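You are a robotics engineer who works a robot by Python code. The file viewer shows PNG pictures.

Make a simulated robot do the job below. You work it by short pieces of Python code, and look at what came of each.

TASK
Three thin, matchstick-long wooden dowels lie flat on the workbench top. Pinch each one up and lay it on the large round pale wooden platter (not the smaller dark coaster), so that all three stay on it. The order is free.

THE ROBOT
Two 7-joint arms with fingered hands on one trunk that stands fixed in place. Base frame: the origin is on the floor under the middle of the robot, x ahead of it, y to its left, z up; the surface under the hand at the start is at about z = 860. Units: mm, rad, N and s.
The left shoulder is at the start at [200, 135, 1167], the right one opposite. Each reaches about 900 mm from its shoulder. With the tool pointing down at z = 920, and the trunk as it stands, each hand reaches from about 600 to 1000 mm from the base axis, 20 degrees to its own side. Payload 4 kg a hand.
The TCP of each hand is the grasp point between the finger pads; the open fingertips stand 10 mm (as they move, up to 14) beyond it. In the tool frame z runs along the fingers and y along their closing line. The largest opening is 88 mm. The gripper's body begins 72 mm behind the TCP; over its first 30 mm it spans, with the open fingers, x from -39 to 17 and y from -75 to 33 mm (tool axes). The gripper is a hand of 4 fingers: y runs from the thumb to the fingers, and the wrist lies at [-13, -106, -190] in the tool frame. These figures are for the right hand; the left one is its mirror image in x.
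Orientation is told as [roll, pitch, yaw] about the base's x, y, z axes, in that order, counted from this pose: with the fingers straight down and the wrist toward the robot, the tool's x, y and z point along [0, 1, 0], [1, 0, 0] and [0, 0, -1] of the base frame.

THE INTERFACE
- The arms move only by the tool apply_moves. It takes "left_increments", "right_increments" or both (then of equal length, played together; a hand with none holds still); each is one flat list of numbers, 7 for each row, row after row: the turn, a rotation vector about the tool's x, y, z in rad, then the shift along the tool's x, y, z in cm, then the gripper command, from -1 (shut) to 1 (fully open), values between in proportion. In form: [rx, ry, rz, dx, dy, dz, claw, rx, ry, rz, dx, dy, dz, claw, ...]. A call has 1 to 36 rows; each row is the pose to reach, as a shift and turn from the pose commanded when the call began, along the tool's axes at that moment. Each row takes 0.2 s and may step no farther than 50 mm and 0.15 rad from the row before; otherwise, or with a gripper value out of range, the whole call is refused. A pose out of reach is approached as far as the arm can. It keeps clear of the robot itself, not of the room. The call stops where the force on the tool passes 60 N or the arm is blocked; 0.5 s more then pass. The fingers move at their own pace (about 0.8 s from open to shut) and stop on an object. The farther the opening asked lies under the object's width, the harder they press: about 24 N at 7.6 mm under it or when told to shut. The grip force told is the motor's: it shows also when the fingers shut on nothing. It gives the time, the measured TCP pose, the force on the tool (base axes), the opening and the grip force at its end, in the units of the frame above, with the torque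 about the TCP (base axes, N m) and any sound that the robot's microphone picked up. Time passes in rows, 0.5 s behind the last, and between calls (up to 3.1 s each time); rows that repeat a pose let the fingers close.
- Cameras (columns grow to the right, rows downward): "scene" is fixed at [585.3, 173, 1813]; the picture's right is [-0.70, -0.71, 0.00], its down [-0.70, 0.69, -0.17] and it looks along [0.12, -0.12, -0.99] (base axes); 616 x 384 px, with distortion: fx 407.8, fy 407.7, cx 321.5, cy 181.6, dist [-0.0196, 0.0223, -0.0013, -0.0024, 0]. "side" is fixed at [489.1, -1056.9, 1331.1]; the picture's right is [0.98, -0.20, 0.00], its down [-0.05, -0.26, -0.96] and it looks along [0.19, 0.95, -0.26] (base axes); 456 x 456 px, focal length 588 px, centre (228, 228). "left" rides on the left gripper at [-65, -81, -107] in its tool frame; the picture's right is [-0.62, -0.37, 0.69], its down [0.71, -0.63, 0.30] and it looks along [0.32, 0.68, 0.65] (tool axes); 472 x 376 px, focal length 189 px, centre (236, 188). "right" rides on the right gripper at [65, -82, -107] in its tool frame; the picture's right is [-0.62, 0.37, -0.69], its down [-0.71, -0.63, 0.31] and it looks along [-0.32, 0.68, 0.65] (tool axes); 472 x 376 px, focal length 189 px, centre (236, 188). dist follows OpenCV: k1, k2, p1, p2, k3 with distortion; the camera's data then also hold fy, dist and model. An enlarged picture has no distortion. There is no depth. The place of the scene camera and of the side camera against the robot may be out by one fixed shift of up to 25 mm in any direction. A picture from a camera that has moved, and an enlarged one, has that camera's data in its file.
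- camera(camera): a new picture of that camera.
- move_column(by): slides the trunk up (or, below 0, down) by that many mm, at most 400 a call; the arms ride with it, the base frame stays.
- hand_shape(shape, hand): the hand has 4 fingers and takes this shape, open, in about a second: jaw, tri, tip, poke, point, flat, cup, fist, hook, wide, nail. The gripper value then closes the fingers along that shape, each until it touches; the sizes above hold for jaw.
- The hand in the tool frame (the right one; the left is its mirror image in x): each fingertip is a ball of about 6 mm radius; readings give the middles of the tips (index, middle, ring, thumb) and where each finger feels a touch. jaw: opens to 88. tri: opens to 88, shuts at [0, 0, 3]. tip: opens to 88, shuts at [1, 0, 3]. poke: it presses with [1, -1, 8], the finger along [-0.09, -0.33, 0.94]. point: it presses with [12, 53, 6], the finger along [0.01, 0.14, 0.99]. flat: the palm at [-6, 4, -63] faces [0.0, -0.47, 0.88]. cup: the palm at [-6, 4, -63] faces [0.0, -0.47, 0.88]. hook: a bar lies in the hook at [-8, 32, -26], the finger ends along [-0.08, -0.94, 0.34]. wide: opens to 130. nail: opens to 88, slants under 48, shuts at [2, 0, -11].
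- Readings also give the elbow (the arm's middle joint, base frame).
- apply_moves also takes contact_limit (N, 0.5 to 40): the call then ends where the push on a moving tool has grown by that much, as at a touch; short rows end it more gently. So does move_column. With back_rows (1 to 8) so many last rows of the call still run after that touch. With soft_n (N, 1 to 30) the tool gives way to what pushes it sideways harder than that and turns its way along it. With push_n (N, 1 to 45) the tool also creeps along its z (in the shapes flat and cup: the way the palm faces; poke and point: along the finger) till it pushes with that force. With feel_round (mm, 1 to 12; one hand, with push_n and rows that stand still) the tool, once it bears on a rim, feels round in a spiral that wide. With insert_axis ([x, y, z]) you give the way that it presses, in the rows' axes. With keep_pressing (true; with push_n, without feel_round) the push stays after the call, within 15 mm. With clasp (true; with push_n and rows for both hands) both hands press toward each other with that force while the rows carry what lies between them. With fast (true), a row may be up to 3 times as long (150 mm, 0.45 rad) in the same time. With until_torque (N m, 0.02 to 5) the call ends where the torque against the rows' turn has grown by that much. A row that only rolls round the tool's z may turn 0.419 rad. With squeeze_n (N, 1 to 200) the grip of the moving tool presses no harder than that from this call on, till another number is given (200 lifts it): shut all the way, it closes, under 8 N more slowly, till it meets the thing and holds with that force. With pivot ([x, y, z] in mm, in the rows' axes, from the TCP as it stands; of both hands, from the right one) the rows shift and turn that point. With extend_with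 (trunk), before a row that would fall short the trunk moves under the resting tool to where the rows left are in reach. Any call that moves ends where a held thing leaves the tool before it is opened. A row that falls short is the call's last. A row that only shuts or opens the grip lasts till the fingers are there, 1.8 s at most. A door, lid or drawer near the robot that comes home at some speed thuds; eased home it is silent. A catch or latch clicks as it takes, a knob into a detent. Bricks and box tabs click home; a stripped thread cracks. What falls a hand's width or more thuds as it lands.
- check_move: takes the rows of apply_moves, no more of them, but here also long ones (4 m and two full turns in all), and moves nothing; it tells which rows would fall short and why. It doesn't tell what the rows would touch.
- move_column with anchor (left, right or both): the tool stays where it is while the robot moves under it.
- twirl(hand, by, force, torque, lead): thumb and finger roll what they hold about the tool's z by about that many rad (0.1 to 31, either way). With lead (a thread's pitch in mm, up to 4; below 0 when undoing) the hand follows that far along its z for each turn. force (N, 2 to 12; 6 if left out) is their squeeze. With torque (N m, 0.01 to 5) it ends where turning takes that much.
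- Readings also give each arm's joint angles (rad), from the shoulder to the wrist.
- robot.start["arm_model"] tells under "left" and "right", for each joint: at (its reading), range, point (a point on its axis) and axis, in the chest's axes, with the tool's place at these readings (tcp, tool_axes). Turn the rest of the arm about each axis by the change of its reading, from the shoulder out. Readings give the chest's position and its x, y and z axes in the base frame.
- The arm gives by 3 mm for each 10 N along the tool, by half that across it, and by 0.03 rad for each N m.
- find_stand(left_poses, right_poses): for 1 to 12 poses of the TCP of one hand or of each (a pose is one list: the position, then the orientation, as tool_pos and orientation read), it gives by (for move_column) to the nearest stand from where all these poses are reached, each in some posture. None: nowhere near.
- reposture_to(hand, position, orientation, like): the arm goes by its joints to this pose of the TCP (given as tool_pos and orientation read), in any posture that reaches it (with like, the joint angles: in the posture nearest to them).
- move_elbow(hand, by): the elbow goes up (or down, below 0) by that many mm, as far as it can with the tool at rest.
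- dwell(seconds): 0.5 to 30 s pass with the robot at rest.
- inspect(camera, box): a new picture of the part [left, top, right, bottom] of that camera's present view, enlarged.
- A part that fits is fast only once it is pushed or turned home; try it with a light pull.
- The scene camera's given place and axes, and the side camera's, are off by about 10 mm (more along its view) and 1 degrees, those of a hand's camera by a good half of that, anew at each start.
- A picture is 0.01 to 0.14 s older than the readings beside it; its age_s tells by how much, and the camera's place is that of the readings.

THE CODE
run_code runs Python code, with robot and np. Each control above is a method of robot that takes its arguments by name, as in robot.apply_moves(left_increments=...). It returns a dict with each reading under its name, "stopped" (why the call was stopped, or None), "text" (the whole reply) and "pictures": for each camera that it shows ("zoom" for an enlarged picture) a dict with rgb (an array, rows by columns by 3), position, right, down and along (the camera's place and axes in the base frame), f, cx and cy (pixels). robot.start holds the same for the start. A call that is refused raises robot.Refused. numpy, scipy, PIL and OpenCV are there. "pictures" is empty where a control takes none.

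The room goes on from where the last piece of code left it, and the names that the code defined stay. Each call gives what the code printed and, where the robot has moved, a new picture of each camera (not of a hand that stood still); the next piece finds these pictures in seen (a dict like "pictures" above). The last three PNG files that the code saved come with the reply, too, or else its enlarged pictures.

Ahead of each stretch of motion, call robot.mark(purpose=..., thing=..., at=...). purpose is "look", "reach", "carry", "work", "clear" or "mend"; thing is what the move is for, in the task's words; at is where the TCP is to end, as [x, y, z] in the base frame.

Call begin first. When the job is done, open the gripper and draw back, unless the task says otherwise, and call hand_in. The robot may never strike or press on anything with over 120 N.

Request:
begin()

```text
The code runs in /workdir/runs/start0.
time_s: 0.0
left_tool_pos: [512.5, 248.5, 1092.9]
left_orientation: [0.0, 0.002, -0.002]
left_wrist_force: [0.1, 0.1, -0.3]
left_moment: [0.01, 0.0, -0.01]
left_gripper_width: 87.9
left_finger_force: 0.0
left_shape: jaw
left_fingertips: [[-4.6, 49.3, 2.2], [9.4, 49.7, 3.3], [23.7, 50.3, 0.2], [-0.3, -50.4, 1.5]]
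left_joint angles: [-0.257, -0.021, -0.796, 2.56, 1.487, 0.302, -1.936]
left_elbow: [222.1, 156.8, 1529.8]
right_tool_pos: [558.6, -161.6, 1126.8]
right_orientation: [-0.002, 0.004, -0.002]
right_wrist_force: [0.5, 0.5, 0.3]
right_moment: [0.01, -0.02, 0.01]
right_gripper_width: 87.9
right_finger_force: 0.0
right_shape: jaw
right_fingertips: [[6.4, 48.5, 1.8], [-8.8, 50.2, 3.0], [-23.7, 50.4, -0.1], [0.1, -49.8, 0.9]]
right_joint angles: [-0.403, -0.082, -0.532, 2.473, 0.405, 0.108, -0.531]
right_elbow: [207.9, -151.7, 1530.5]
trunk travel left (down, up): [-622.0, 148.0]
chest position: [201.4, -0.4, 1167.3]
chest axes: [[1.0, -0.0002, -0.0011], [0.0002, 1.0, -0.0001], [0.0011, 0.0001, 1.0]]
at 0 s; pictures: scene, right, left, side
```

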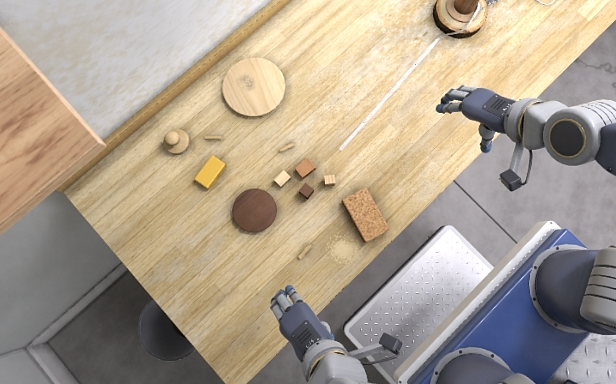

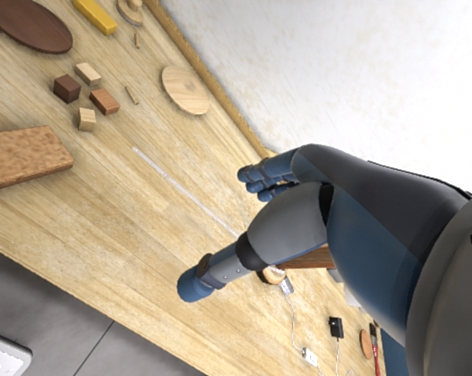

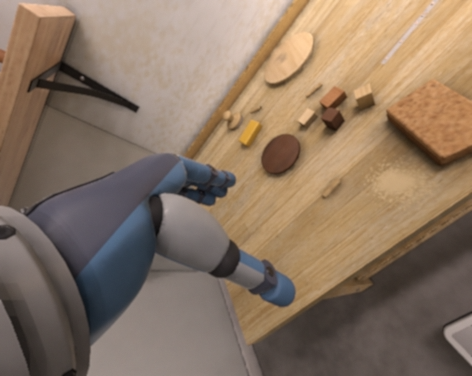

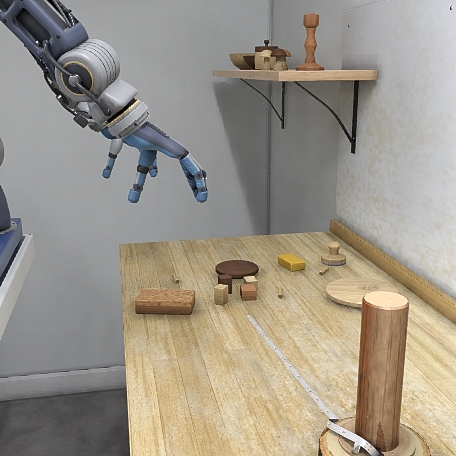

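```python
import numpy as np, cv2
from PIL import Image
print({k:(type(v)) for k,v in robot.start.items()})
for k,p in robot.start['pictures'].items():
    print(k,{a:(b if a!='rgb' else b.shape) for a,b in p.items()})
print(robot.start['arm_model'])
z1=robot.inspect(camera='scene',box=[150,45,330,235])
z2=robot.inspect(camera='scene',box=[250,150,400,280])
z3=robot.inspect(camera='side',box=[130,220,430,340])
print(z1['text'])
print({a:(b if a!='rgb' else b.shape) for a,b in z1['pictures']['zoom'].items()})
```

```text
{'stopped': <class 'NoneType'>, 'text': <class 'str'>, 'time_s': <class 'float'>, 'left_tool_pos': <class 'list'>, 'left_orientation': <class 'list'>, 'left_wrist_force': <class 'list'>, 'left_moment': <class 'list'>, 'left_gripper_width': <class 'float'>, 'left_finger_force': <class 'float'>, 'left_shape': <class 'str'>, 'left_fingertips': <class 'list'>, 'left_joint angles': <class 'list'>, 'left_elbow': <class 'list'>, 'right_tool_pos': <class 'list'>, 'right_orientation': <class 'list'>, 'right_wrist_force': <class 'list'>, 'right_moment': <class 'list'>, 'right_gripper_width': <class 'float'>, 'right_finger_force': <class 'float'>, 'right_shape': <class 'str'>, 'right_fingertips': <class 'list'>, 'right_joint angles': <class 'list'>, 'right_elbow': <class 'list'>, 'trunk travel left (down, up)': <class 'list'>, 'chest position': <class 'list'>, 'chest axes': <class 'list'>, 'pictures': <class 'dict'>, 'arm_model': <class 'dict'>}
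scene {'position': array([ 585.3,  173. , 1813. ]), 'right': array([-0.7014, -0.7127,  0.    ]), 'down': array([-0.7029,  0.6917, -0.1657]), 'along': array([ 0.1181, -0.1162, -0.9862]), 'f': 407.8, 'cx': 321.5, 'cy': 181.6, 'fy': 407.7, 'dist': array([-0.0196,  0.0223, -0.0013, -0.0024,  0.    ]), 'model': 'radial', 'age_s': 0.018, 'rgb': (384, 616, 3)}
right {'position': array([ 477.7,  -96.2, 1235.6]), 'right': array([ 0.3685, -0.6202,  0.6925]), 'down': array([-0.6309, -0.7141, -0.3036]), 'along': array([ 0.6828, -0.325 , -0.6543]), 'f': 188.6, 'cx': 236.0, 'cy': 188.0, 'age_s': 0.036, 'rgb': (376, 472, 3)}
left {'position': array([ 432.7,  181. , 1200.8]), 'right': array([-0.3705, -0.6199, -0.6917]), 'down': array([-0.6301,  0.7149, -0.3031]), 'along': array([ 0.6824,  0.3235, -0.6555]), 'f': 188.6, 'cx': 236.0, 'cy': 188.0, 'age_s': 0.041, 'rgb': (376, 472, 3)}
side {'position': array([  489.1, -1056.9,  1331.1]), 'right': array([ 0.9796, -0.2008,  0.    ]), 'down': array([-0.0527, -0.2571, -0.9649]), 'along': array([ 0.1937,  0.9453, -0.2625]), 'f': 588.5, 'cx': 228.0, 'cy': 228.0, 'age_s': 0.017, 'rgb': (456, 456, 3)}
{'left': {'at': [-0.25726, -0.02094, -0.79517, 2.55987, 1.4865, 0.30212, -1.93627], 'range': [[-2.16421, 2.16421], [-1.46608, 2.05949], [-2.56563, 2.56563], [0.03491, 2.56563], [-2.86234, 2.86234], [-2.00713, 2.00713], [-3.00197, 3.00197]], 'point': [[-1.1, 134.9, -149.5], [-1.3, 134.9, 0.5], [-3.6, 135.5, 108.6], [22.8, 155.8, 361.4], [99.0, 200.1, 297.6], [205.4, 260.3, 118.0], [247.5, 260.2, 62.0]], 'axis': [[-0.0011, -0.0001, 1.0], [0.2545, 0.9671, 0.0003], [0.0213, -0.0053, -0.9998], [-0.5121, 0.8588, -0.0154], [-0.4895, -0.2771, 0.8268], [-0.7464, -0.3571, -0.5616], [-0.6015, 0.0009, 0.7989]], 'slides': [False, False, False, False, False, False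, False], 'tcp': [311.2, 247.5, -71.9], 'tool_axes': [[0.0007, 1.0, -0.0006], [1.0, -0.0007, -0.0004], [-0.0004, -0.0006, -1.0]]}, 'right': {'at': [-0.40265, -0.08151, -0.53198, 2.47278, 0.40561, 0.10751, -0.53041], 'range': [[-2.16421, 2.16421], [-1.46608, 2.05949], [-2.56563, 2.56563], [0.03491, 2.56563], [-2.86234, 2.86234], [-2.00713, 2.00713], [-3.00197, 3.00197]], 'point': [[-1.1, -135.1, -149.5], [-1.3, -135.1, 0.5], [-9.5, -138.5, 108.2], [7.9, -151.4, 362.3], [103.7, -161.6, 311.8], [250.0, -173.7, 151.5], [292.1, -173.8, 95.6]], 'axis': [[0.0011, 0.0001, -1.0], [-0.3919, 0.92, -0.0004], [-0.076, -0.032, 0.9966], [0.1273, 0.991, 0.0415], [0.6729, -0.0556, -0.7376], [0.4046, 0.8624, 0.3041], [0.6026, -0.0013, -0.798]], 'slides': [False, False, False, False, False, False, False], 'tcp': [356.1, -161.3, -38.2], 'tool_axes': [[0.001, 1.0, -0.0009], [1.0, -0.001, 0.001], [0.001, -0.0009, -1.0]]}}
2.02 times; it has an f, cx and cy of its own
{'position': array([ 585.3,  173. , 1813. ]), 'right': array([-0.7014, -0.7127,  0.    ]), 'down': array([-0.7029,  0.6917, -0.1657]), 'along': array([ 0.1181, -0.1162, -0.9862]), 'f': 824.9, 'cx': 472.7, 'cy': 276.5, 'age_s': 0.018, 'rgb': (385, 616, 3)}
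at 0 s; pictures: 002_zoom.png, 003_zoom.png, 004_zoom.png
```

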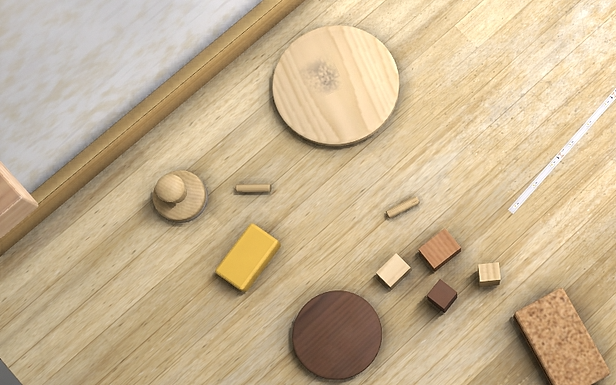

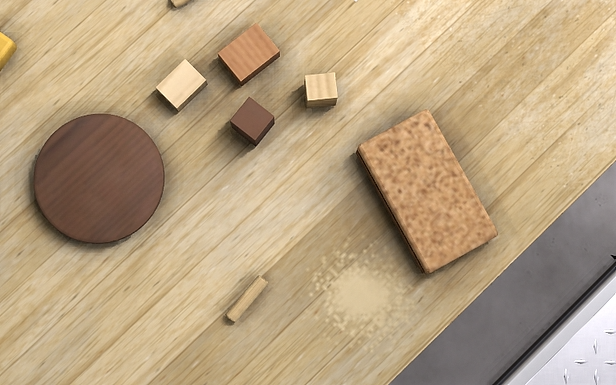

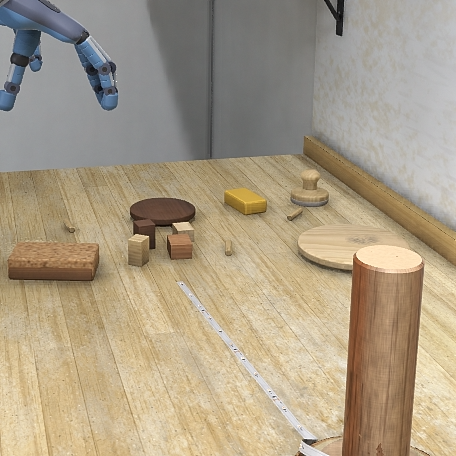

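```python
def cam(p): return {a:b for a,b in p.items() if a!='rgb'}
def ray(p,u,v):
    if 'dist' in p and p.get('dist') is not None:
        K=np.array([[p['f'],0,p['cx']],[0,p.get('fy',p['f']),p['cy']],[0,0,1]])
        x,y=cv2.undistortPoints(np.array([[[u,v]]],float),K,np.array(p['dist'])).ravel()
    else:
        x=(u-p['cx'])/p['f']; y=(v-p['cy'])/p['f']
    d=np.array(p['along'])+x*np.array(p['right'])+y*np.array(p['down'])
    return np.array(p['position'],float),d/np.linalg.norm(d)
def onz(p,u,v,z):
    o,d=ray(p,u,v); return o+d*(z-o[2])/d[2]
def proj(p,X):
    d=np.array(X,float)-np.array(p['position'])
    x=d@p['right']/(d@p['along']); y=d@p['down']/(d@p['along'])
    if p.get('dist') is not None:
        k1,k2,p1,p2,k3=p['dist']; r2=x*x+y*y
        x,y=(x*(1+k1*r2+k2*r2*r2)+2*p1*x*y+p2*(r2+2*x*x), y*(1+k1*r2+k2*r2*r2)+p1*(r2+2*y*y)+2*p2*x*y)
    return np.array([p['cx']+p['f']*x,p['cy']+p.get('fy',p['f'])*y])
def tri(rs):
    A=np.zeros((3,3));b=np.zeros(3)
    for o,d in rs:
        M=np.eye(3)-np.outer(d,d);A+=M;b+=M@o
    X=np.linalg.solve(A,b)
    return X,[np.linalg.norm(np.cross(X-o,d)) for o,d in rs]
Z={}
for n,(u,v) in dict(A=(305,251),B=(287,147),C=(213,138)).items():
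    Z[n]=robot.inspect(camera='scene',box=[u-51,v-32,u+51,v+32])['pictures']['zoom']
    print(n,cam(Z[n]), onz(robot.start['pictures']['scene'],u,v,864))
```

```text
A {'position': array([ 585.3,  173. , 1813. ]), 'right': array([-0.7014, -0.7127,  0.    ]), 'down': array([-0.7029,  0.6917, -0.1657]), 'along': array([ 0.1181, -0.1162, -0.9862]), 'f': 2443.8, 'cx': 406.5, 'cy': -224.6, 'age_s': 0.018} [610.25339243 201.51080173 864.        ]
B {'position': array([ 585.3,  173. , 1813. ]), 'right': array([-0.7014, -0.7127,  0.    ]), 'down': array([-0.7029,  0.6917, -0.1657]), 'along': array([ 0.1181, -0.1162, -0.9862]), 'f': 2450.4, 'cx': 514.9, 'cy': 400.5, 'age_s': 0.018} [816.66935594  61.10936606 864.        ]
C {'position': array([ 585.3,  173. , 1813. ]), 'right': array([-0.7014, -0.7127,  0.    ]), 'down': array([-0.7029,  0.6917, -0.1657]), 'along': array([ 0.1181, -0.1162, -0.9862]), 'f': 2450.4, 'cx': 959.4, 'cy': 454.3, 'age_s': 0.018} [957.30317871 172.38591307 864.        ]
at 0 s; pictures: 005_zoom.png, 006_zoom.png, 007_zoom.png
```

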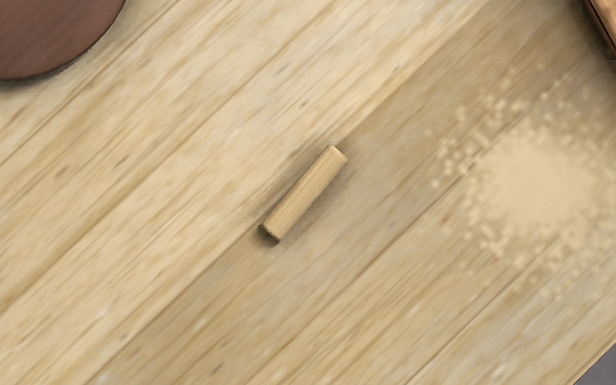

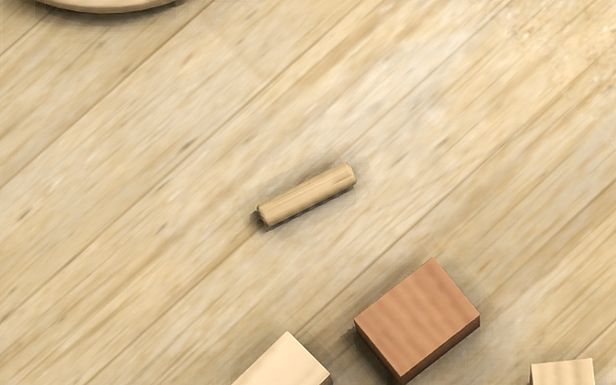

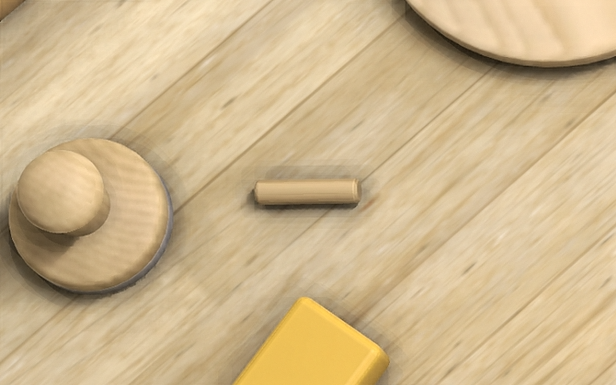

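```python
ends=dict(A=((270,235),(339,151)),B=((261,217),(352,173)),C=((254,193),(360,191)))
D={}
for n,(a,b) in ends.items():
    Pa=onz(Z[n],*a,865);Pb=onz(Z[n],*b,865)
    D[n]=(Pa,Pb); d=Pb-Pa
    print(n,Pa.round(1),Pb.round(1),'mid',((Pa+Pb)/2).round(1),'len',np.linalg.norm(d).round(1),'ang',np.degrees(np.arctan2(d[1],d[0])).round(1))
S=robot.start['pictures']
for n in D:
    m=(D[n][0]+D[n][1])/2
    print(n,[ (c,proj(S[c],m).round(1)) for c in ('side','left','right')])
ZS1=robot.inspect(camera='side',box=[140,245,220,325])['pictures']['zoom']
ZS2=robot.inspect(camera='side',box=[265,235,345,315])['pictures']['zoom']
ZS3=robot.inspect(camera='side',box=[320,250,420,350])['pictures']['zoom']
```

```text
A [608.7 223.  865. ] [612.9 182.2 865. ] mid [610.8 202.6 865. ] len 41.1 ang -84.1
B [822.3  81.3 865. ] [809.9  43.1 865. ] mid [816.1  62.2 865. ] len 40.2 ang -107.9
C [971.9 187.9 865. ] [942.8 157.2 865. ] mid [957.4 172.5 865. ] len 42.3 ang -133.4
A [('side', array([169.1, 280.6])), ('left', array([318.7, 190.7])), ('right', array([-77.7,  40.4]))]
B [('side', array([273.2, 296.5])), ('left', array([305.7,  92.4])), ('right', array([133.1,  92.3]))]
C [('side', array([318.6, 274.6])), ('left', array([250.1, 111. ])), ('right', array([139.7,  38.7]))]
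at 0 s; pictures: 008_zoom.png, 009_zoom.png, 010_zoom.png
```

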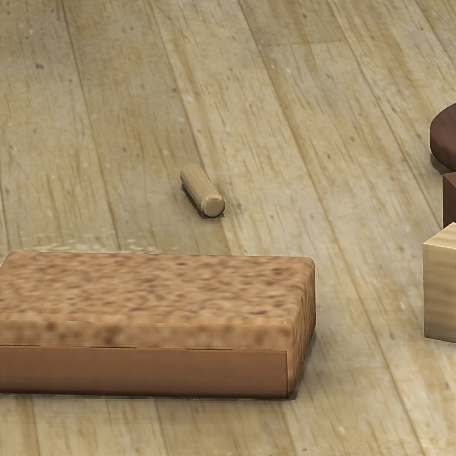

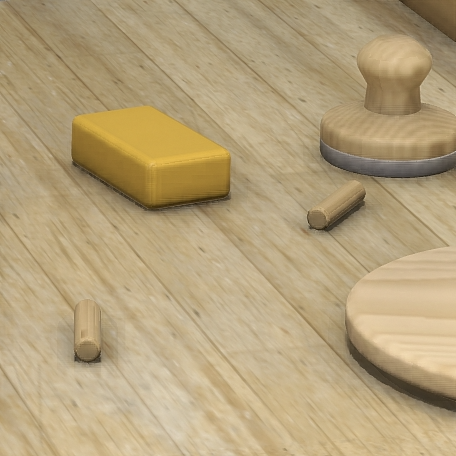

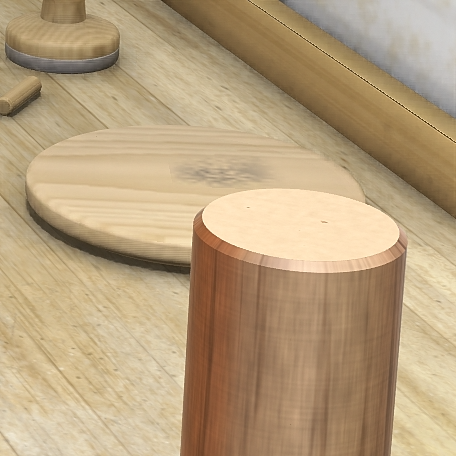

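```python
ZL=robot.inspect(camera='left',box=[215,20,435,210])['pictures']['zoom']
ZR=robot.inspect(camera='right',box=[40,0,230,160])['pictures']['zoom']
ZP=robot.inspect(camera='scene',box=[196,50,312,125])['pictures']['zoom']
print(cam(ZL),cam(ZR),cam(ZP))
```

```text
{'position': array([ 432.7,  181. , 1200.8]), 'right': array([-0.3705, -0.6199, -0.6917]), 'down': array([-0.6301,  0.7149, -0.3031]), 'along': array([ 0.6824,  0.3235, -0.6555]), 'f': 373.2, 'cx': 59.9, 'cy': 332.5, 'age_s': 0.041} {'position': array([ 477.7,  -96.2, 1235.6]), 'right': array([ 0.3685, -0.6202,  0.6925]), 'down': array([-0.6309, -0.7141, -0.3036]), 'along': array([ 0.6828, -0.325 , -0.6543]), 'f': 443.1, 'cx': 473.4, 'cy': 441.8, 'age_s': 0.036} {'position': array([ 585.3,  173. , 1813. ]), 'right': array([-0.7014, -0.7127,  0.    ]), 'down': array([-0.7029,  0.6917, -0.1657]), 'along': array([ 0.1181, -0.1162, -0.9862]), 'f': 2090.6, 'cx': 653.4, 'cy': 675.0, 'age_s': 0.018}
at 0 s; pictures: 011_zoom.png, 012_zoom.png, 013_zoom.png
```

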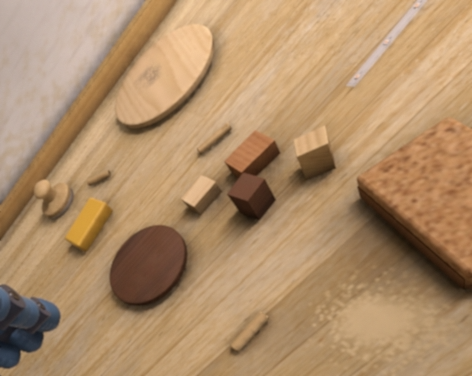

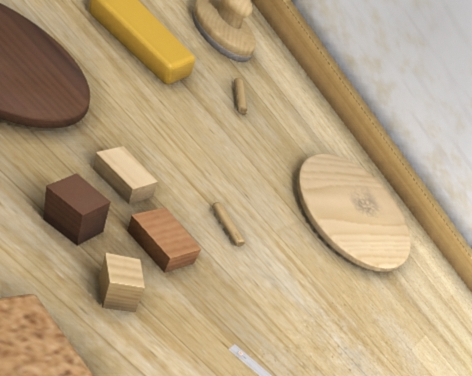

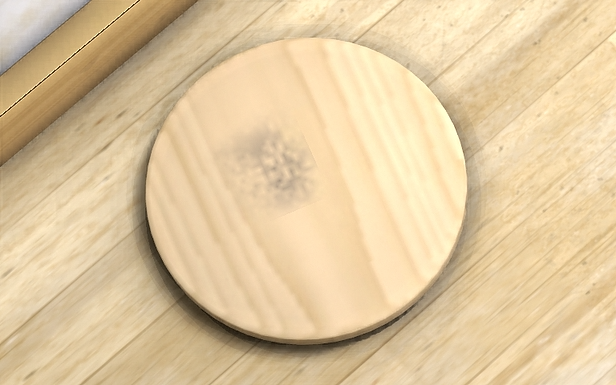

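```python
obs={'left':(ZL,dict(A=((234,348),(266,317)),B=((200,152),(229,128)),C=((90,182),(110,174)))),
'right':(ZR,dict(B=((217,205),(240,243)),C=((238,80),(242,113)))),
'side1':(ZS1,dict(A=((190,173),(213,205)))),
'side2':(ZS2,dict(B=((87,310),(88,350)),C=((355,191),(317,219))))}
for c,(p,o) in obs.items():
    for n,(a,b) in o.items():
        Pa=onz(p,*a,865);Pb=onz(p,*b,865);d=Pb-Pa
        print(c,n,'mid',((Pa+Pb)/2).round(1),'len',np.linalg.norm(d).round(1),'ang',np.degrees(np.arctan2(d[1],d[0])).round(1))
pts=np.array([onz(ZP,u,v,875) for u,v in [(307,38),(467,190),(146,195),(305,339),(420,80),(190,90),(200,300),(425,295)]])
A_=np.c_[2*pts[:,:2],np.ones(len(pts))];s=np.linalg.lstsq(A_,(pts[:,:2]**2).sum(1),rcond=None)[0]
print('platter',s[:2],np.sqrt(s[2]+s[0]**2+s[1]**2))
ZH1=robot.inspect(camera='scene',box=[420,70,540,170])['pictures']['zoom']
ZH2=robot.inspect(camera='scene',box=[250,270,370,345])['pictures']['zoom']
ZH3=robot.inspect(camera='side',box=[90,100,230,220])['pictures']['zoom']
```

```text
left A mid [597.2 183.9 865. ] len 37.6 ang -88.0
left B mid [797.8  52.3 865. ] len 36.3 ang -107.5
left C mid [935.1 159.6 865. ] len 38.8 ang -138.2
right B mid [807.1  57.6 865. ] len 38.9 ang -106.3
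right C mid [942.2 168.3 865. ] len 45.1 ang -132.3
side1 A mid [626.4 216.1 865. ] len 39.5 ang -83.1
side2 B mid [836.7  79.4 865. ] len 41.0 ang -106.0
side2 C mid [978.6 194.5 865. ] len 41.1 ang -132.9
platter [979.13007758  14.73047168] 75.64660726731609
at 0 s; pictures: 014_zoom.png, 015_zoom.png, 016_zoom.png
```

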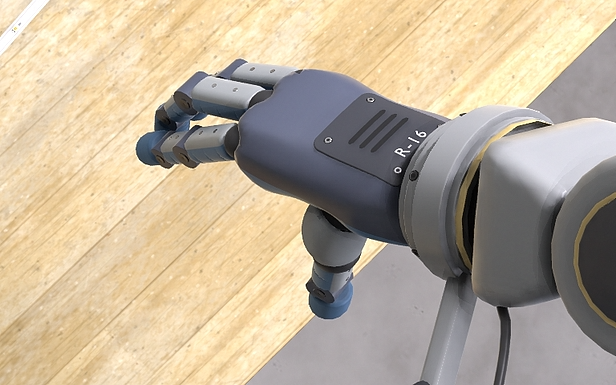

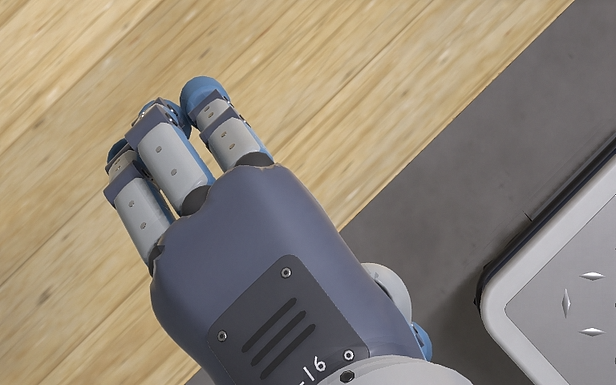

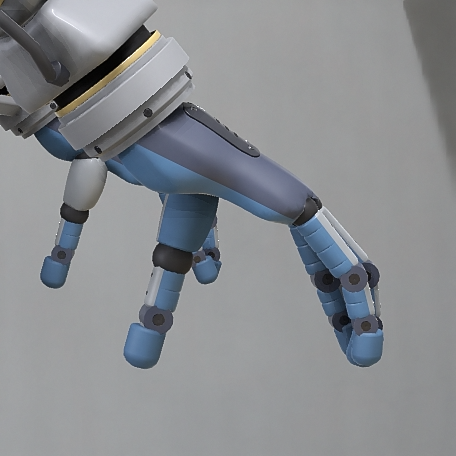

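```python
from scipy.spatial.transform import Rotation as Rot
R0=np.array([[0,1,0],[1,0,0],[0,0,-1]],float).T
def Rof(ori): return Rot.from_euler('xyz',ori).as_matrix()@R0
def tips(r,h):
    R=Rof(r[h+'_orientation']); return np.array(r[h+'_tool_pos'])+np.array(r[h+'_fingertips'])@R.T
def overlay(p,pts,name,s=2):
    im=cv2.resize(np.ascontiguousarray(p['rgb']),None,fx=s,fy=s,interpolation=cv2.INTER_CUBIC)
    for X in pts:
        u=(proj(p,X)+0.5)*s-0.5
        r=6*p['f']/((X-p['position'])@p['along'])*s
        cv2.circle(im,(int(u[0]),int(u[1])),int(r),(255,0,0),1)
    Image.fromarray(im).save(name)
T=np.r_[tips(robot.start,'left'),tips(robot.start,'right')]
print(T.round(1))
for p in (ZH1,ZH2,ZH3): print([proj(p,X).round(0) for X in T], p['f'])
overlay(ZH1,T,'o1.png');overlay(ZH2,T,'o2.png');overlay(ZH3,T,'o3.png')
```

```text
[[ 561.8  243.8 1090.6]
 [ 562.2  257.8 1089.5]
 [ 562.8  272.1 1092.6]
 [ 462.1  248.3 1091.5]
 [ 607.1 -155.3 1124.8]
 [ 608.8 -170.5 1123.6]
 [ 609.  -185.4 1126.7]
 [ 508.8 -161.4 1126.1]]
[array([-378.,  841.]), array([-401.,  863.]), array([-426.,  886.]), array([-228., 1015.]), array([172., 151.]), array([191., 127.]), array([214., 103.]), array([342., 288.])] 1560.9
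[array([265.,  97.]), array([235., 126.]), array([202., 156.]), array([464., 328.]), array([ 996., -820.]), array([1021., -852.]), array([1052., -884.]), array([1222., -637.])] 2074.0
[array([171., 294.]), array([170., 292.]), array([170., 284.]), array([ 21., 297.]), array([315., 369.]), array([322., 378.]), array([327., 379.]), array([109., 379.])] 1916.9
at 0 s; pictures: o1.png, o2.png, o3.png
```

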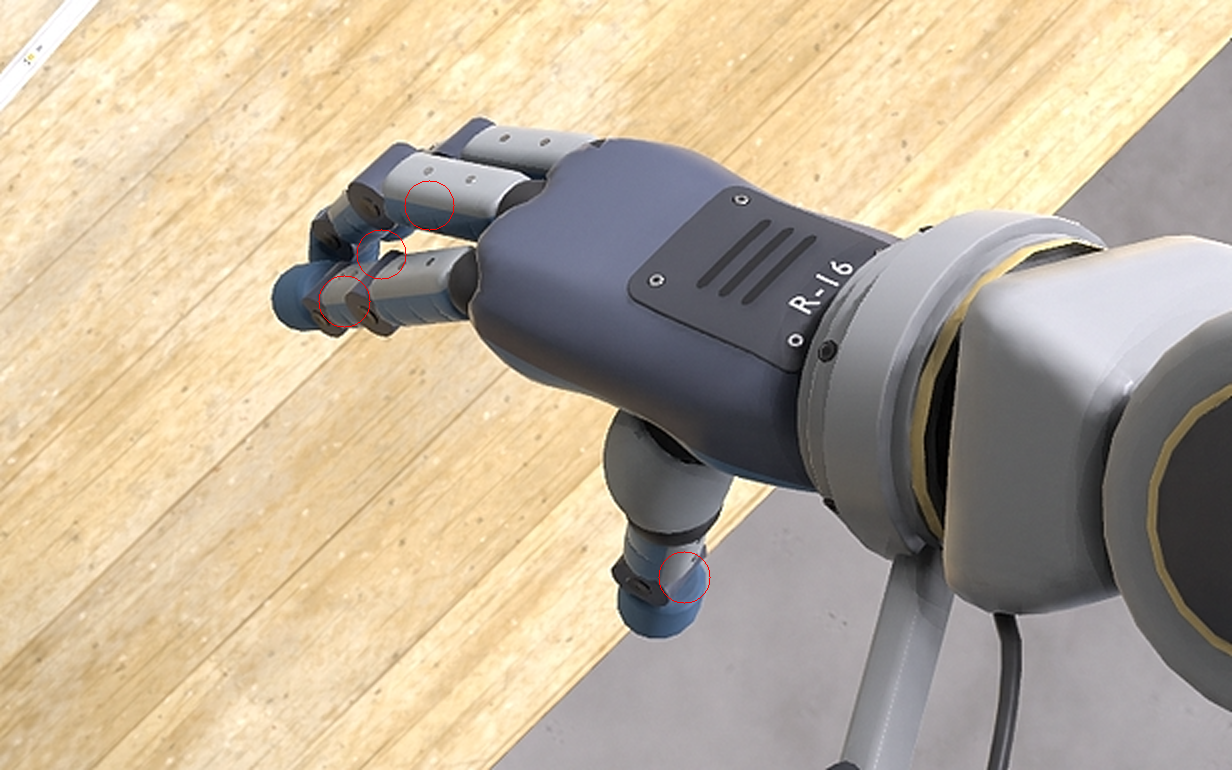

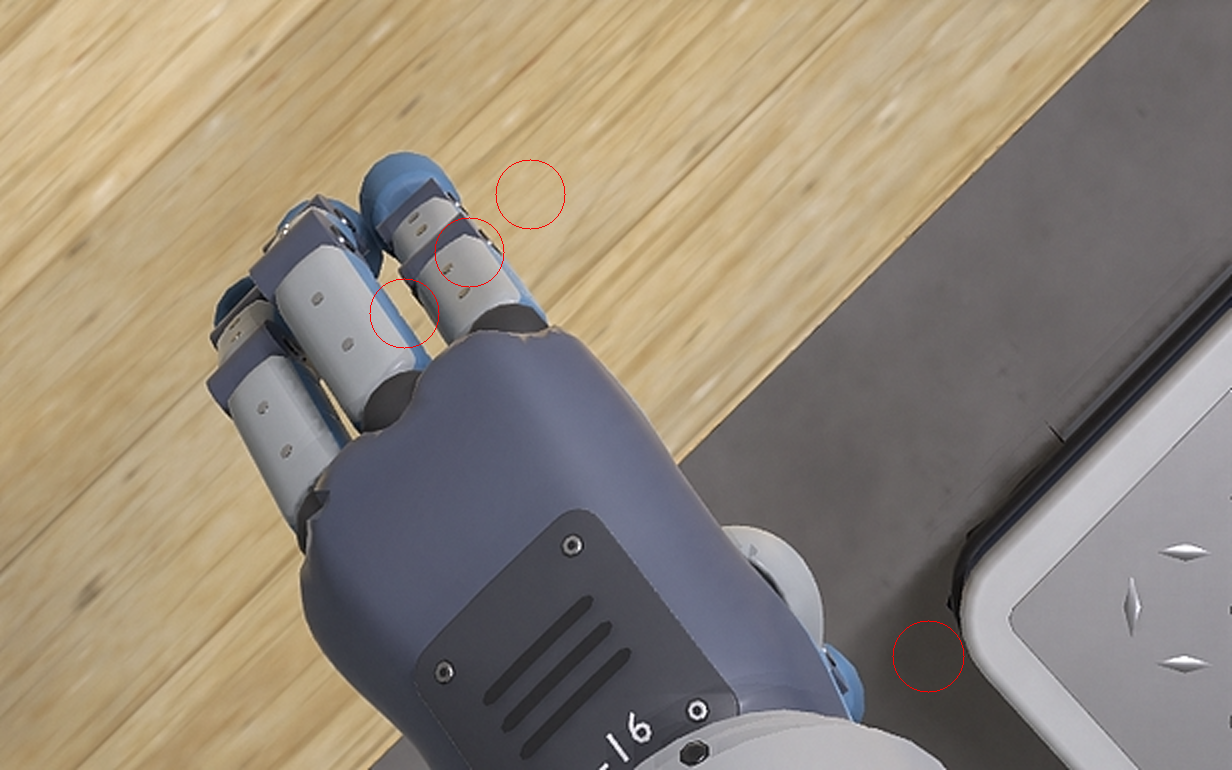

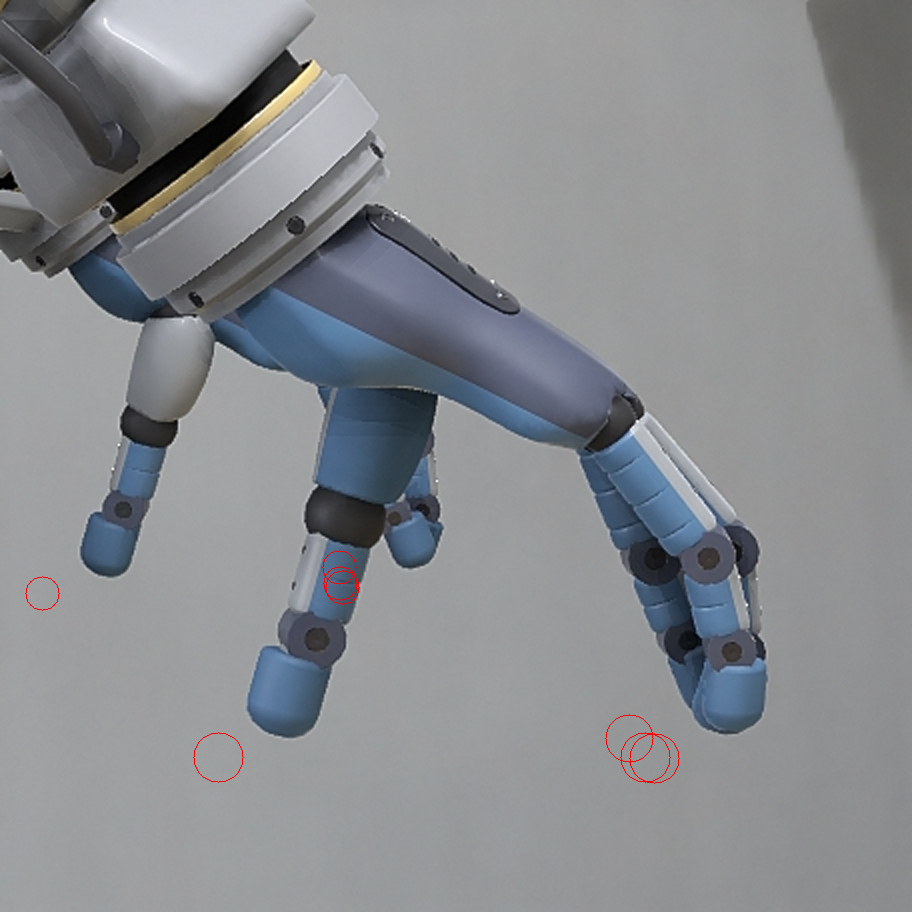

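```python
from scipy.optimize import least_squares
def adj(p,x):
    q=dict(p);R=Rot.from_rotvec(x[3:6]).as_matrix()
    q['position']=np.array(p['position'])+x[:3]
    for k in('right','down','along'): q[k]=R@np.array(p[k])
    return q
cn=['scene','side','left','right']
fix=[('scene',ZH1,T[4]+[1.3,0,0],(153,149),3),('scene',ZH1,T[7]-[1.3,0,0],(330,299),3),('scene',ZH2,T[0]+[1.3,0,0],(204,100),3),('scene',ZH2,T[3]-[1.3,0,0],(408,345),6),
('side',ZH3,T[3]-[1.3,0,0],(53,275),2),('side',ZH3,T[0]+[1.3,0,0],(207,271),2),('side',ZH3,T[7]-[1.3,0,0],(143,350),2),('side',ZH3,T[6]+[1.3,0,0],(366,348),2)]
pn=['A0','A1','B0','B1','C0','C1']
ob=[]
for n in 'ABC':
    for i in(0,1): ob.append(('scene',Z[n],n+str(i),ends[n][i],2.5))
for c,(p,o) in obs.items():
    for n,e in o.items():
        for i in(0,1): ob.append((c.rstrip('12'),p,n+str(i),e[i],2))
def res(x):
    C={c:x[6*i:6*i+6] for i,c in enumerate(cn)};P={n:np.r_[x[24+2*i:26+2*i],x[36]] for i,n in enumerate(pn)}
    r=[]
    for c,p,X,u,s in fix: r+=list((proj(adj(p,C[c]),X)-u)/s)
    for c,p,n,u,s in ob: r+=list((proj(adj(p,C[c]),P[n])-u)/s)
    for c in cn:
        sp,sr=(14,0.012) if c in('scene','side') else (3.5,0.007)
        r+=list(C[c][:3]/sp)+list(C[c][3:]/sr)
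    r.append((x[36]-865)/8)
    return np.array(r)
x0=np.r_[np.zeros(24),np.array([D[n][i][:2] for n in 'ABC' for i in(0,1)]).ravel(),865]
sol=least_squares(res,x0,x_scale='jac');x=sol.x
print(sol.cost, np.abs(sol.fun).max())
CC={c:x[6*i:6*i+6] for i,c in enumerate(cn)}
for c in cn: print(c,CC[c][:3].round(1),np.degrees(CC[c][3:]).round(2))
print('z',x[36], np.sqrt(np.diag(np.linalg.inv(sol.jac.T@sol.jac)))[24:].round(1))
DW={}
for k,n in enumerate('ABC'):
    a,b=x[24+4*k:26+4*k],x[26+4*k:28+4*k];d=b-a
    DW[n]=((a+b)/2,np.arctan2(d[1],d[0])+np.pi/2);print(n,DW[n][0].round(1),np.degrees(DW[n][1]).round(1),np.linalg.norm(d).round(1))
sc=lambda p:adj(p,CC['scene']); sd=lambda p:adj(p,CC['side'])
print('platter left edge top',tri([ray(sc(ZP),275,165),ray(sd(ZS3),228,172)]))
pts=np.array([onz(sc(ZP),u,v,x[36]+8) for u,v in [(307,38),(467,190),(146,195),(305,339),(420,80),(190,90),(200,300),(425,295)]])
A_=np.c_[2*pts[:,:2],np.ones(len(pts))];s=np.linalg.lstsq(A_,(pts[:,:2]**2).sum(1),rcond=None)[0]
print('platter',s[:2],np.sqrt(s[2]+s[0]**2+s[1]**2))
print('shelf',tri([ray(sc(S['scene']),105,145),ray(sd(S['side']),295,72)]))
for nm,(u,v,z) in dict(stamp=(175,141,875),yellow=(210,172,880),b1=(283,178,880),b2=(305,168,880),b3=(306,191,885),b4=(330,180,890),coaster=(254,210,870),cork=(365,214,885)).items():
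    print(nm,onz(sc(S['scene']),u,v,z).round(0))
for n in 'ABC':
    for z in (855,900):
        print(n,z,robot.find_stand(left_poses=[[*DW[n][0],z,0,0,DW[n][1]]])['text'])
```

```text
10.02114074961896 1.7330735277241867
scene [-11.3  -8.  -16.4] [-0.41 -0.05  1.19]
side [ -5.2   0.1 -11.4] [-0.11  0.38  0.72]
left [-0.5  2.5  1.6] [ 0.05 -0.03  0.26]
right [-1.3 -2.  -1.2] [-0.18  0.15 -0.08]
z 860.9991417354844 [1.3 2.  1.3 1.9 2.  1.8 1.9 1.8 2.9 2.2 2.7 2.1 1.9]
A [599.4 187.9] 6.7 39.9
B [805.5  53.8] -15.8 39.2
C [941.9 165.3] -41.9 41.4
platter left edge top (array([986.22491488,  14.11449378, 872.93238733]), [np.float64(0.8434258589648495), np.float64(0.8434258589653034)])
platter [968.08064374   9.71046012] 74.98098321396049
shelf (array([ 875.4945274 ,  267.00638645, 1297.79355176]), [np.float64(17.558345673056085), np.float64(17.558345673056344)])
stamp [991. 234. 875.]
yellow [878. 223. 880.]
b1 [753. 111. 880.]
b2 [736.  58. 880.]
b3 [695.  94. 885.]
b4 [675.  37. 890.]
coaster [746. 208. 870.]
cork [566.  33. 885.]
A 855 by: 0.0
A 900 by: 0.0
B 855 by: 0.0
B 900 by: 0.0
C 855 by: None
C 900 by: None
at 0 s; pictures: scene, side
```

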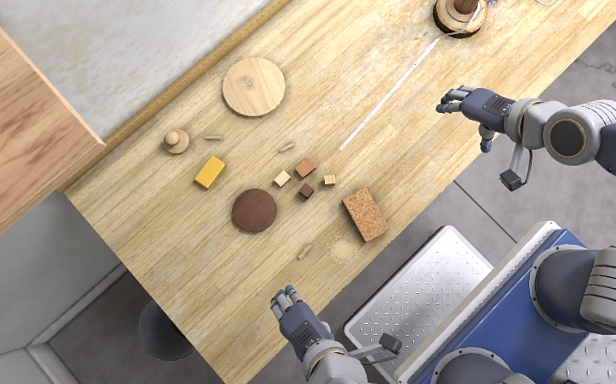

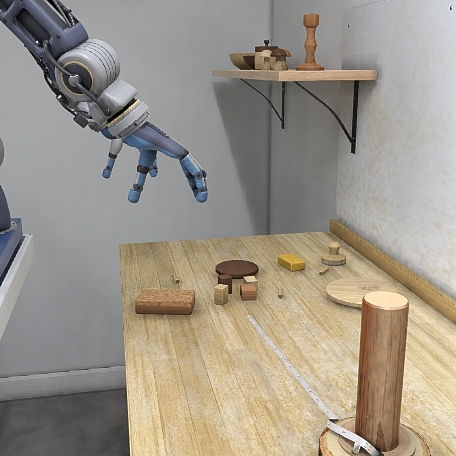

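```python
def Rt(yaw,lean=0,pitch=0):
    # lean: about the tool's y (closing line), wrist toward -x_tool for lean>0 ; pitch: wrist back
    return Rot.from_euler('z',yaw).as_matrix()@R0@Rot.from_euler('y',lean).as_matrix()@Rot.from_euler('x',-pitch).as_matrix()
def ori(R): return list(Rot.from_matrix(R@R0.T).as_euler('xyz'))
print(Rt(0,0.1)@[0,0,1],Rt(0,0,0.1)@[0,0,1])
dg=np.radians
for yaw in(-42,-37,-32):
    for lean in(0,4,7,10,14):
        print('C',yaw,lean,[robot.find_stand(left_poses=[[*DW['C'][0],z,*ori(Rt(dg(yaw),dg(lean)))] for z in zs])['text'] for zs in ([853],[853,900])])
for P in [(935,35),(945,-10),(968,10),(975,40),(935,10)]:
    for yaw in (0,-15,-30):
        print('P',P,yaw,robot.find_stand(left_poses=[[*P,z,*ori(Rt(dg(yaw)))] for z in (868,910)])['text'], '| R',robot.find_stand(right_poses=[[*P,z,*ori(Rt(dg(-yaw)))] for z in (868,910)])['text'])
```

```text
[ 0.          0.09983342 -0.99500417] [ 0.09983342  0.         -0.99500417]
C -42 0 ['by: None', 'by: None']
C -42 4 ['by: None', 'by: None']
C -42 7 ['by: None', 'by: None']
C -42 10 ['by: None', 'by: None']
C -42 14 ['by: -100.0', 'by: -100.0']
C -37 0 ['by: None', 'by: None']
C -37 4 ['by: None', 'by: None']
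C -37 7 ['by: None', 'by: None']
C -37 10 ['by: None', 'by: None']
C -37 14 ['by: -100.0', 'by: -100.0']
C -32 0 ['by: None', 'by: None']
C -32 4 ['by: None', 'by: None']
C -32 7 ['by: None', 'by: None']
C -32 10 ['by: -100.0', 'by: -100.0']
C -32 14 ['by: -100.0', 'by: -100.0']
P (935, 35) 0 by: -100.0 | R by: -100.0
P (935, 35) -15 by: -100.0 | R by: None
P (935, 35) -30 by: None | R by: None
P (945, -10) 0 by: None | R by: -100.0
P (945, -10) -15 by: None | R by: None
P (945, -10) -30 by: None | R by: None
P (968, 10) 0 by: None | R by: None
P (968, 10) -15 by: None | R by: None
P (968, 10) -30 by: None | R by: None
P (975, 40) 0 by: None | R by: None
P (975, 40) -15 by: None | R by: None
P (975, 40) -30 by: None | R by: None
P (935, 10) 0 by: -100.0 | R by: -100.0
P (935, 10) -15 by: -100.0 | R by: -100.0
P (935, 10) -30 by: None | R by: None
at 0 s; pictures: scene, side
```

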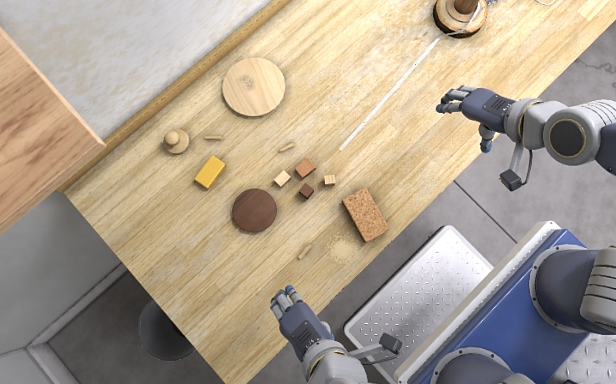

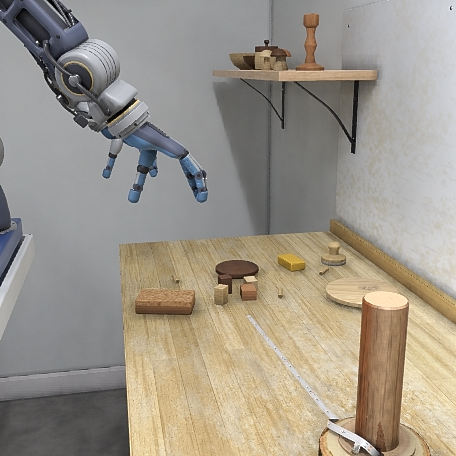

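```python
last=robot.start
def row(p0,Ra,p,Rb,g):
    return list(Rot.from_matrix(Ra.T@Rb).as_rotvec())+list(Ra.T@(np.array(p,float)-p0)/10)+[g]
p0=np.array(last['left_tool_pos']);Ra=Rof(last['left_orientation'])
sh=np.array([200.1,134.5,1167.8])
def wr(p,R): return np.array(p)+R@[13,-106,-190]
for p,R in [((942,165,965),Rt(dg(-42),dg(l))) for l in (0,4,7,10,14)]+[((968,10,975),Rt(dg(y))) for y in (10,0,-10)]+[((950,10,975),Rt(dg(y))) for y in (10,0,-10)]:
    r=robot.check_move(left_increments=row(p0,Ra,(700,200,980),Rt(0),1)+row(p0,Ra,p,R,1))
    print(p,np.degrees(ori(R)).round(0),np.linalg.norm(wr(p,R)-sh).round(1),r['text'])
```

```text
(942, 165, 965) [  0.   0. -42.] 681.1 every row is in reach
left fingertips at the last pose, as now bent (base frame): [[975.0, 128.0, 965.0], [985.0, 138.0, 964.0], [995.0, 148.0, 967.0], [905.0, 198.0, 966.0]]
(942, 165, 965) [  4.   0. -42.] 670.7 every row is in reach
left fingertips at the last pose, as now bent (base frame): [[975.0, 128.0, 964.0], [985.0, 138.0, 964.0], [995.0, 148.0, 968.0], [905.0, 198.0, 966.0]]
(942, 165, 965) [  7.   0. -42.] 663.1 every row is in reach
left fingertips at the last pose, as now bent (base frame): [[975.0, 128.0, 964.0], [985.0, 138.0, 965.0], [995.0, 148.0, 970.0], [905.0, 198.0, 966.0]]
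(942, 165, 965) [ 10.   0. -42.] 655.5 every row is in reach
left fingertips at the last pose, as now bent (base frame): [[975.0, 128.0, 964.0], [986.0, 138.0, 965.0], [994.0, 148.0, 971.0], [905.0, 198.0, 966.0]]
(942, 165, 965) [ 14.  -0. -42.] 645.6 every row is in reach
left fingertips at the last pose, as now bent (base frame): [[976.0, 129.0, 964.0], [986.0, 138.0, 966.0], [994.0, 148.0, 972.0], [905.0, 198.0, 966.0]]
(968, 10, 975) [ 0.  0. 10.] 673.9 every row is in reach
left fingertips at the last pose, as now bent (base frame): [[1017.0, 13.0, 975.0], [1016.0, 27.0, 974.0], [1013.0, 41.0, 977.0], [919.0, 1.0, 976.0]]
(968, 10, 975) [0. 0. 0.] 671.2 every row is in reach
left fingertips at the last pose, as now bent (base frame): [[1017.0, 5.0, 975.0], [1018.0, 19.0, 974.0], [1018.0, 33.0, 977.0], [918.0, 9.0, 976.0]]
(968, 10, 975) [  0.   0. -10.] 672.3 every row is in reach
left fingertips at the last pose, as now bent (base frame): [[1016.0, -4.0, 975.0], [1019.0, 10.0, 974.0], [1022.0, 24.0, 977.0], [919.0, 18.0, 976.0]]
(950, 10, 975) [ 0.  0. 10.] 656.3 every row is in reach
left fingertips at the last pose, as now bent (base frame): [[999.0, 13.0, 975.0], [998.0, 27.0, 974.0], [995.0, 41.0, 977.0], [901.0, 1.0, 976.0]]
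(950, 10, 975) [0. 0. 0.] 653.5 every row is in reach
left fingertips at the last pose, as now bent (base frame): [[999.0, 5.0, 975.0], [1000.0, 19.0, 974.0], [1000.0, 33.0, 977.0], [900.0, 10.0, 976.0]]
(950, 10, 975) [  0.   0. -10.] 654.5 every row is in reach
left fingertips at the last pose, as now bent (base frame): [[998.0, -4.0, 975.0], [1001.0, 10.0, 974.0], [1004.0, 24.0, 977.0], [901.0, 18.0, 976.0]]
at 0 s; pictures: scene, side
```

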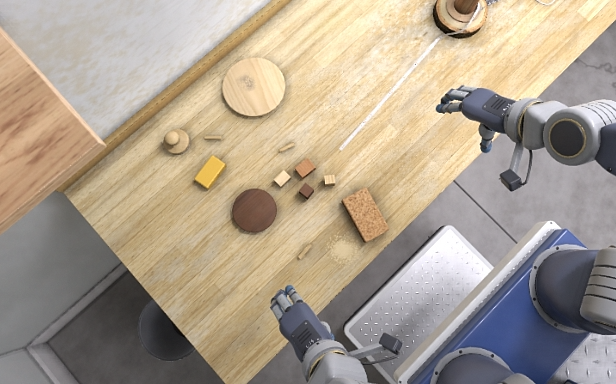

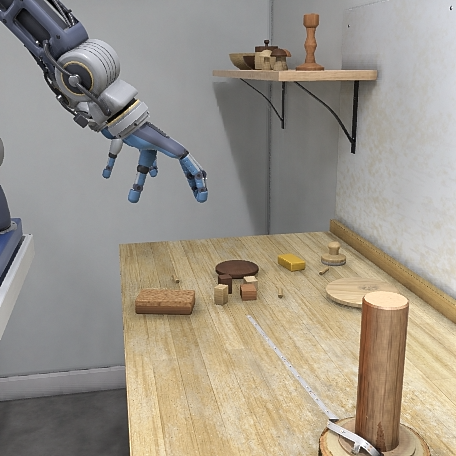

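```python
from scipy.spatial.transform import Slerp
def gv(w): return float(np.clip(-1+2*w/88,-1,1))
def pose(r=None,h='left'):
    r=r or last; return np.array(r[h+'_tool_pos']),Rof(r[h+'_orientation'])
def show(r):
    print('t',r['time_s'],'stopped',r['stopped'])
    for k in('tool_pos','orientation','wrist_force','gripper_width','finger_force','fingertips','joint angles','elbow'): print(' ',k,r['left_'+k])
    print('  tips base',tips(r,'left').round(1).tolist())
    for l in r['text'].split('\n'):
        if not l.startswith(('left_','right_','chest','time_s')) or 'touch' in l: print('  |',l)
def path(way,R1,g0,g1,vmax=40,n=None,rot=(0,1),gr=(0,1),ease=True):
    """Bezier through control points `way` from the present pose; eased timing"""
    p0,Ra=pose();cp=[p0]+[np.array(w,float) for w in way]
    def bez(t):
        q=list(cp)
        while len(q)>1: q=[(1-t)*a+t*b for a,b in zip(q[:-1],q[1:])]
        return q[0]
    ts=np.linspace(0,1,300);P=np.array([bez(t) for t in ts]);L=np.r_[0,np.cumsum(np.linalg.norm(np.diff(P,axis=0),axis=1))]
    ang=Rot.from_matrix(Ra.T@R1).magnitude()
    if n is None: n=int(max(2,np.ceil(L[-1]*1.57/vmax),np.ceil(ang*1.57/0.13/(rot[1]-rot[0]))))
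    sl=Slerp([0,1],Rot.from_matrix([Ra,R1]));rows=[]
    for i in range(1,n+1):
        u=i/n;s=(1-np.cos(np.pi*u))/2 if ease else u
        p=np.array([np.interp(s*L[-1],L,P[:,k]) for k in range(3)])
        fr=np.clip((u-rot[0])/(rot[1]-rot[0]),0,1);fr=(1-np.cos(np.pi*fr))/2
        fg=np.clip((u-gr[0])/(gr[1]-gr[0]),0,1)
        rows+=row(p0,Ra,p,sl(fr).as_matrix(),g0+(g1-g0)*fg)
    return [float(a) for a in rows]
A=DW['A']
robot.mark(purpose='reach',thing='nearest wooden dowel',at=[float(A[0][0]),float(A[0][1]),860.])
last=robot.move_column(by=-100);show(last)
last=robot.hand_shape(shape='nail',hand='left');show(last)
rows=path([(A[0][0],A[0][1],960),(A[0][0],A[0][1],895)],Rt(A[1]),1,gv(22),gr=(0,0.7))
print(robot.check_move(left_increments=rows)['text'])
last=robot.apply_moves(left_increments=rows);show(last)
```

```text
t 1.8 stopped None
  tool_pos [513.1, 246.7, 994.3]
  orientation [0.0, 0.003, -0.001]
  wrist_force [-0.6, -0.4, 0.3]
  gripper_width 87.9
  finger_force 0.1
  fingertips [[-4.6, 49.3, 2.2], [9.4, 49.7, 3.3], [23.7, 50.3, 0.2], [-0.3, -50.4, 1.5]]
  joint angles [-0.269, -0.012, -0.81, 2.564, 1.517, 0.307, -1.967]
  elbow [225.9, 156.0, 1430.6]
  tips base [[562.4, 242.1, 992.0], [562.8, 256.1, 990.9], [563.4, 270.3, 993.9], [462.7, 246.5, 993.0]]
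  | trunk travel left (down, up): [-522.0, 248.0]
t 2.7 stopped None
  tool_pos [513.1, 246.5, 994.1]
  orientation [0.0, 0.003, -0.001]
  wrist_force [0.2, -0.5, 0.3]
  gripper_width 88.1
  finger_force 0.1
  fingertips [[0.2, 48.8, 1.7], [8.0, -3.5, -37.9], [21.5, -5.6, -43.0], [-0.3, -50.4, 1.5]]
  joint angles [-0.269, -0.012, -0.808, 2.564, 1.517, 0.307, -1.967]
  elbow [228.2, 154.5, 1431.0]
  tips base [[561.9, 246.7, 992.3], [509.7, 254.5, 1032.0], [507.7, 268.0, 1037.1], [462.7, 246.3, 992.8]]
  | trunk travel left (down, up): [-522.0, 248.0]
every row is in reach
left fingertips at the last pose, as now bent (base frame): [[648.0, 195.0, 894.0], [595.0, 197.0, 933.0], [590.0, 209.0, 938.0], [549.0, 183.0, 894.0]]
t 5.1 stopped None
  tool_pos [599.2, 188.4, 895.7]
  orientation [-0.002, -0.005, 0.115]
  wrist_force [-0.3, -0.1, 0.7]
  gripper_width 22.0
  finger_force 0.0
  fingertips [[-3.2, 17.7, -10.2], [6.9, -2.8, -39.3], [21.3, -6.0, -46.7], [-1.6, -17.5, -11.1]]
  joint angles [-0.476, 0.525, -0.756, 2.473, 2.438, 0.532, -2.363]
  elbow [391.2, 62.2, 1364.6]
  tips base [[617.1, 187.3, 906.0], [595.4, 195.0, 935.0], [590.6, 208.9, 942.3], [581.9, 184.8, 906.7]]
  | left joints allow a turn about the tool's z of: [4.189, -5.934]
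  | trunk travel left (down, up): [-522.0, 248.0]
at 5 s; pictures: scene, right, left, side
```

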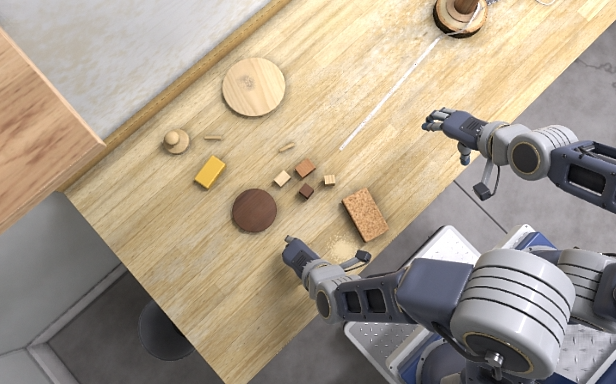

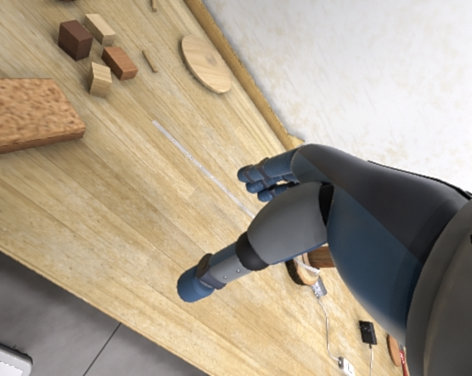

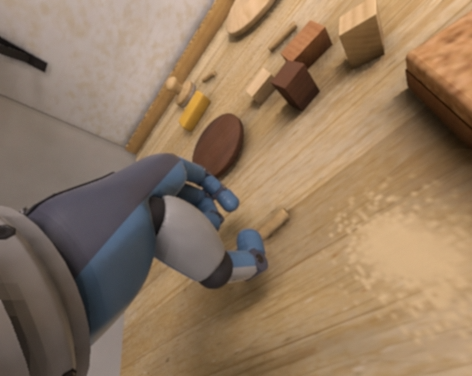

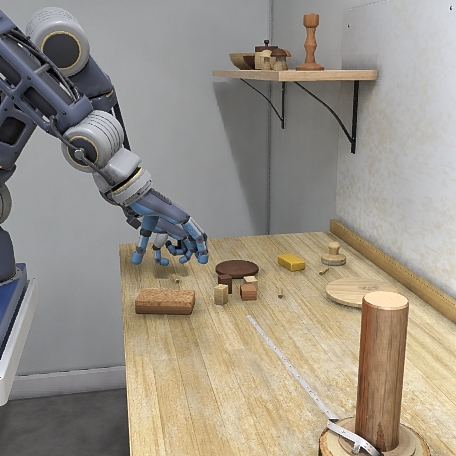

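```python
L1=robot.inspect(camera='left',box=[195,165,315,285])['pictures']['zoom']
S1=robot.inspect(camera='side',box=[135,225,215,305])['pictures']['zoom']
lf=lambda p:adj(p,CC['left'])
Tp=tips(last,'left')
a=np.r_[x[24:26],x[36]];b=np.r_[x[26:28],x[36]]
overlay(L1,[Tp[0],Tp[3],a,b],'o1.png');overlay(sd(S1),[Tp[0],Tp[3],a,b],'o2.png')
print(cam(L1));print([proj(L1,X).round(1) for X in (Tp[0],Tp[3],a,b)])
```

```text
{'position': array([ 525.2,  113.1, 1001.4]), 'right': array([-0.2933, -0.6586, -0.693 ]), 'down': array([-0.706 ,  0.638 , -0.3075]), 'along': array([ 0.6447,  0.399 , -0.6521]), 'f': 590.9, 'cx': 176.5, 'cy': 72.1, 'age_s': 0.034}
[array([138.6, 118.2]), array([184.6, 234.1]), array([223.2, 249.8]), array([316.7, 159.9])]
at 5 s; pictures: o1.png, o2.png
```

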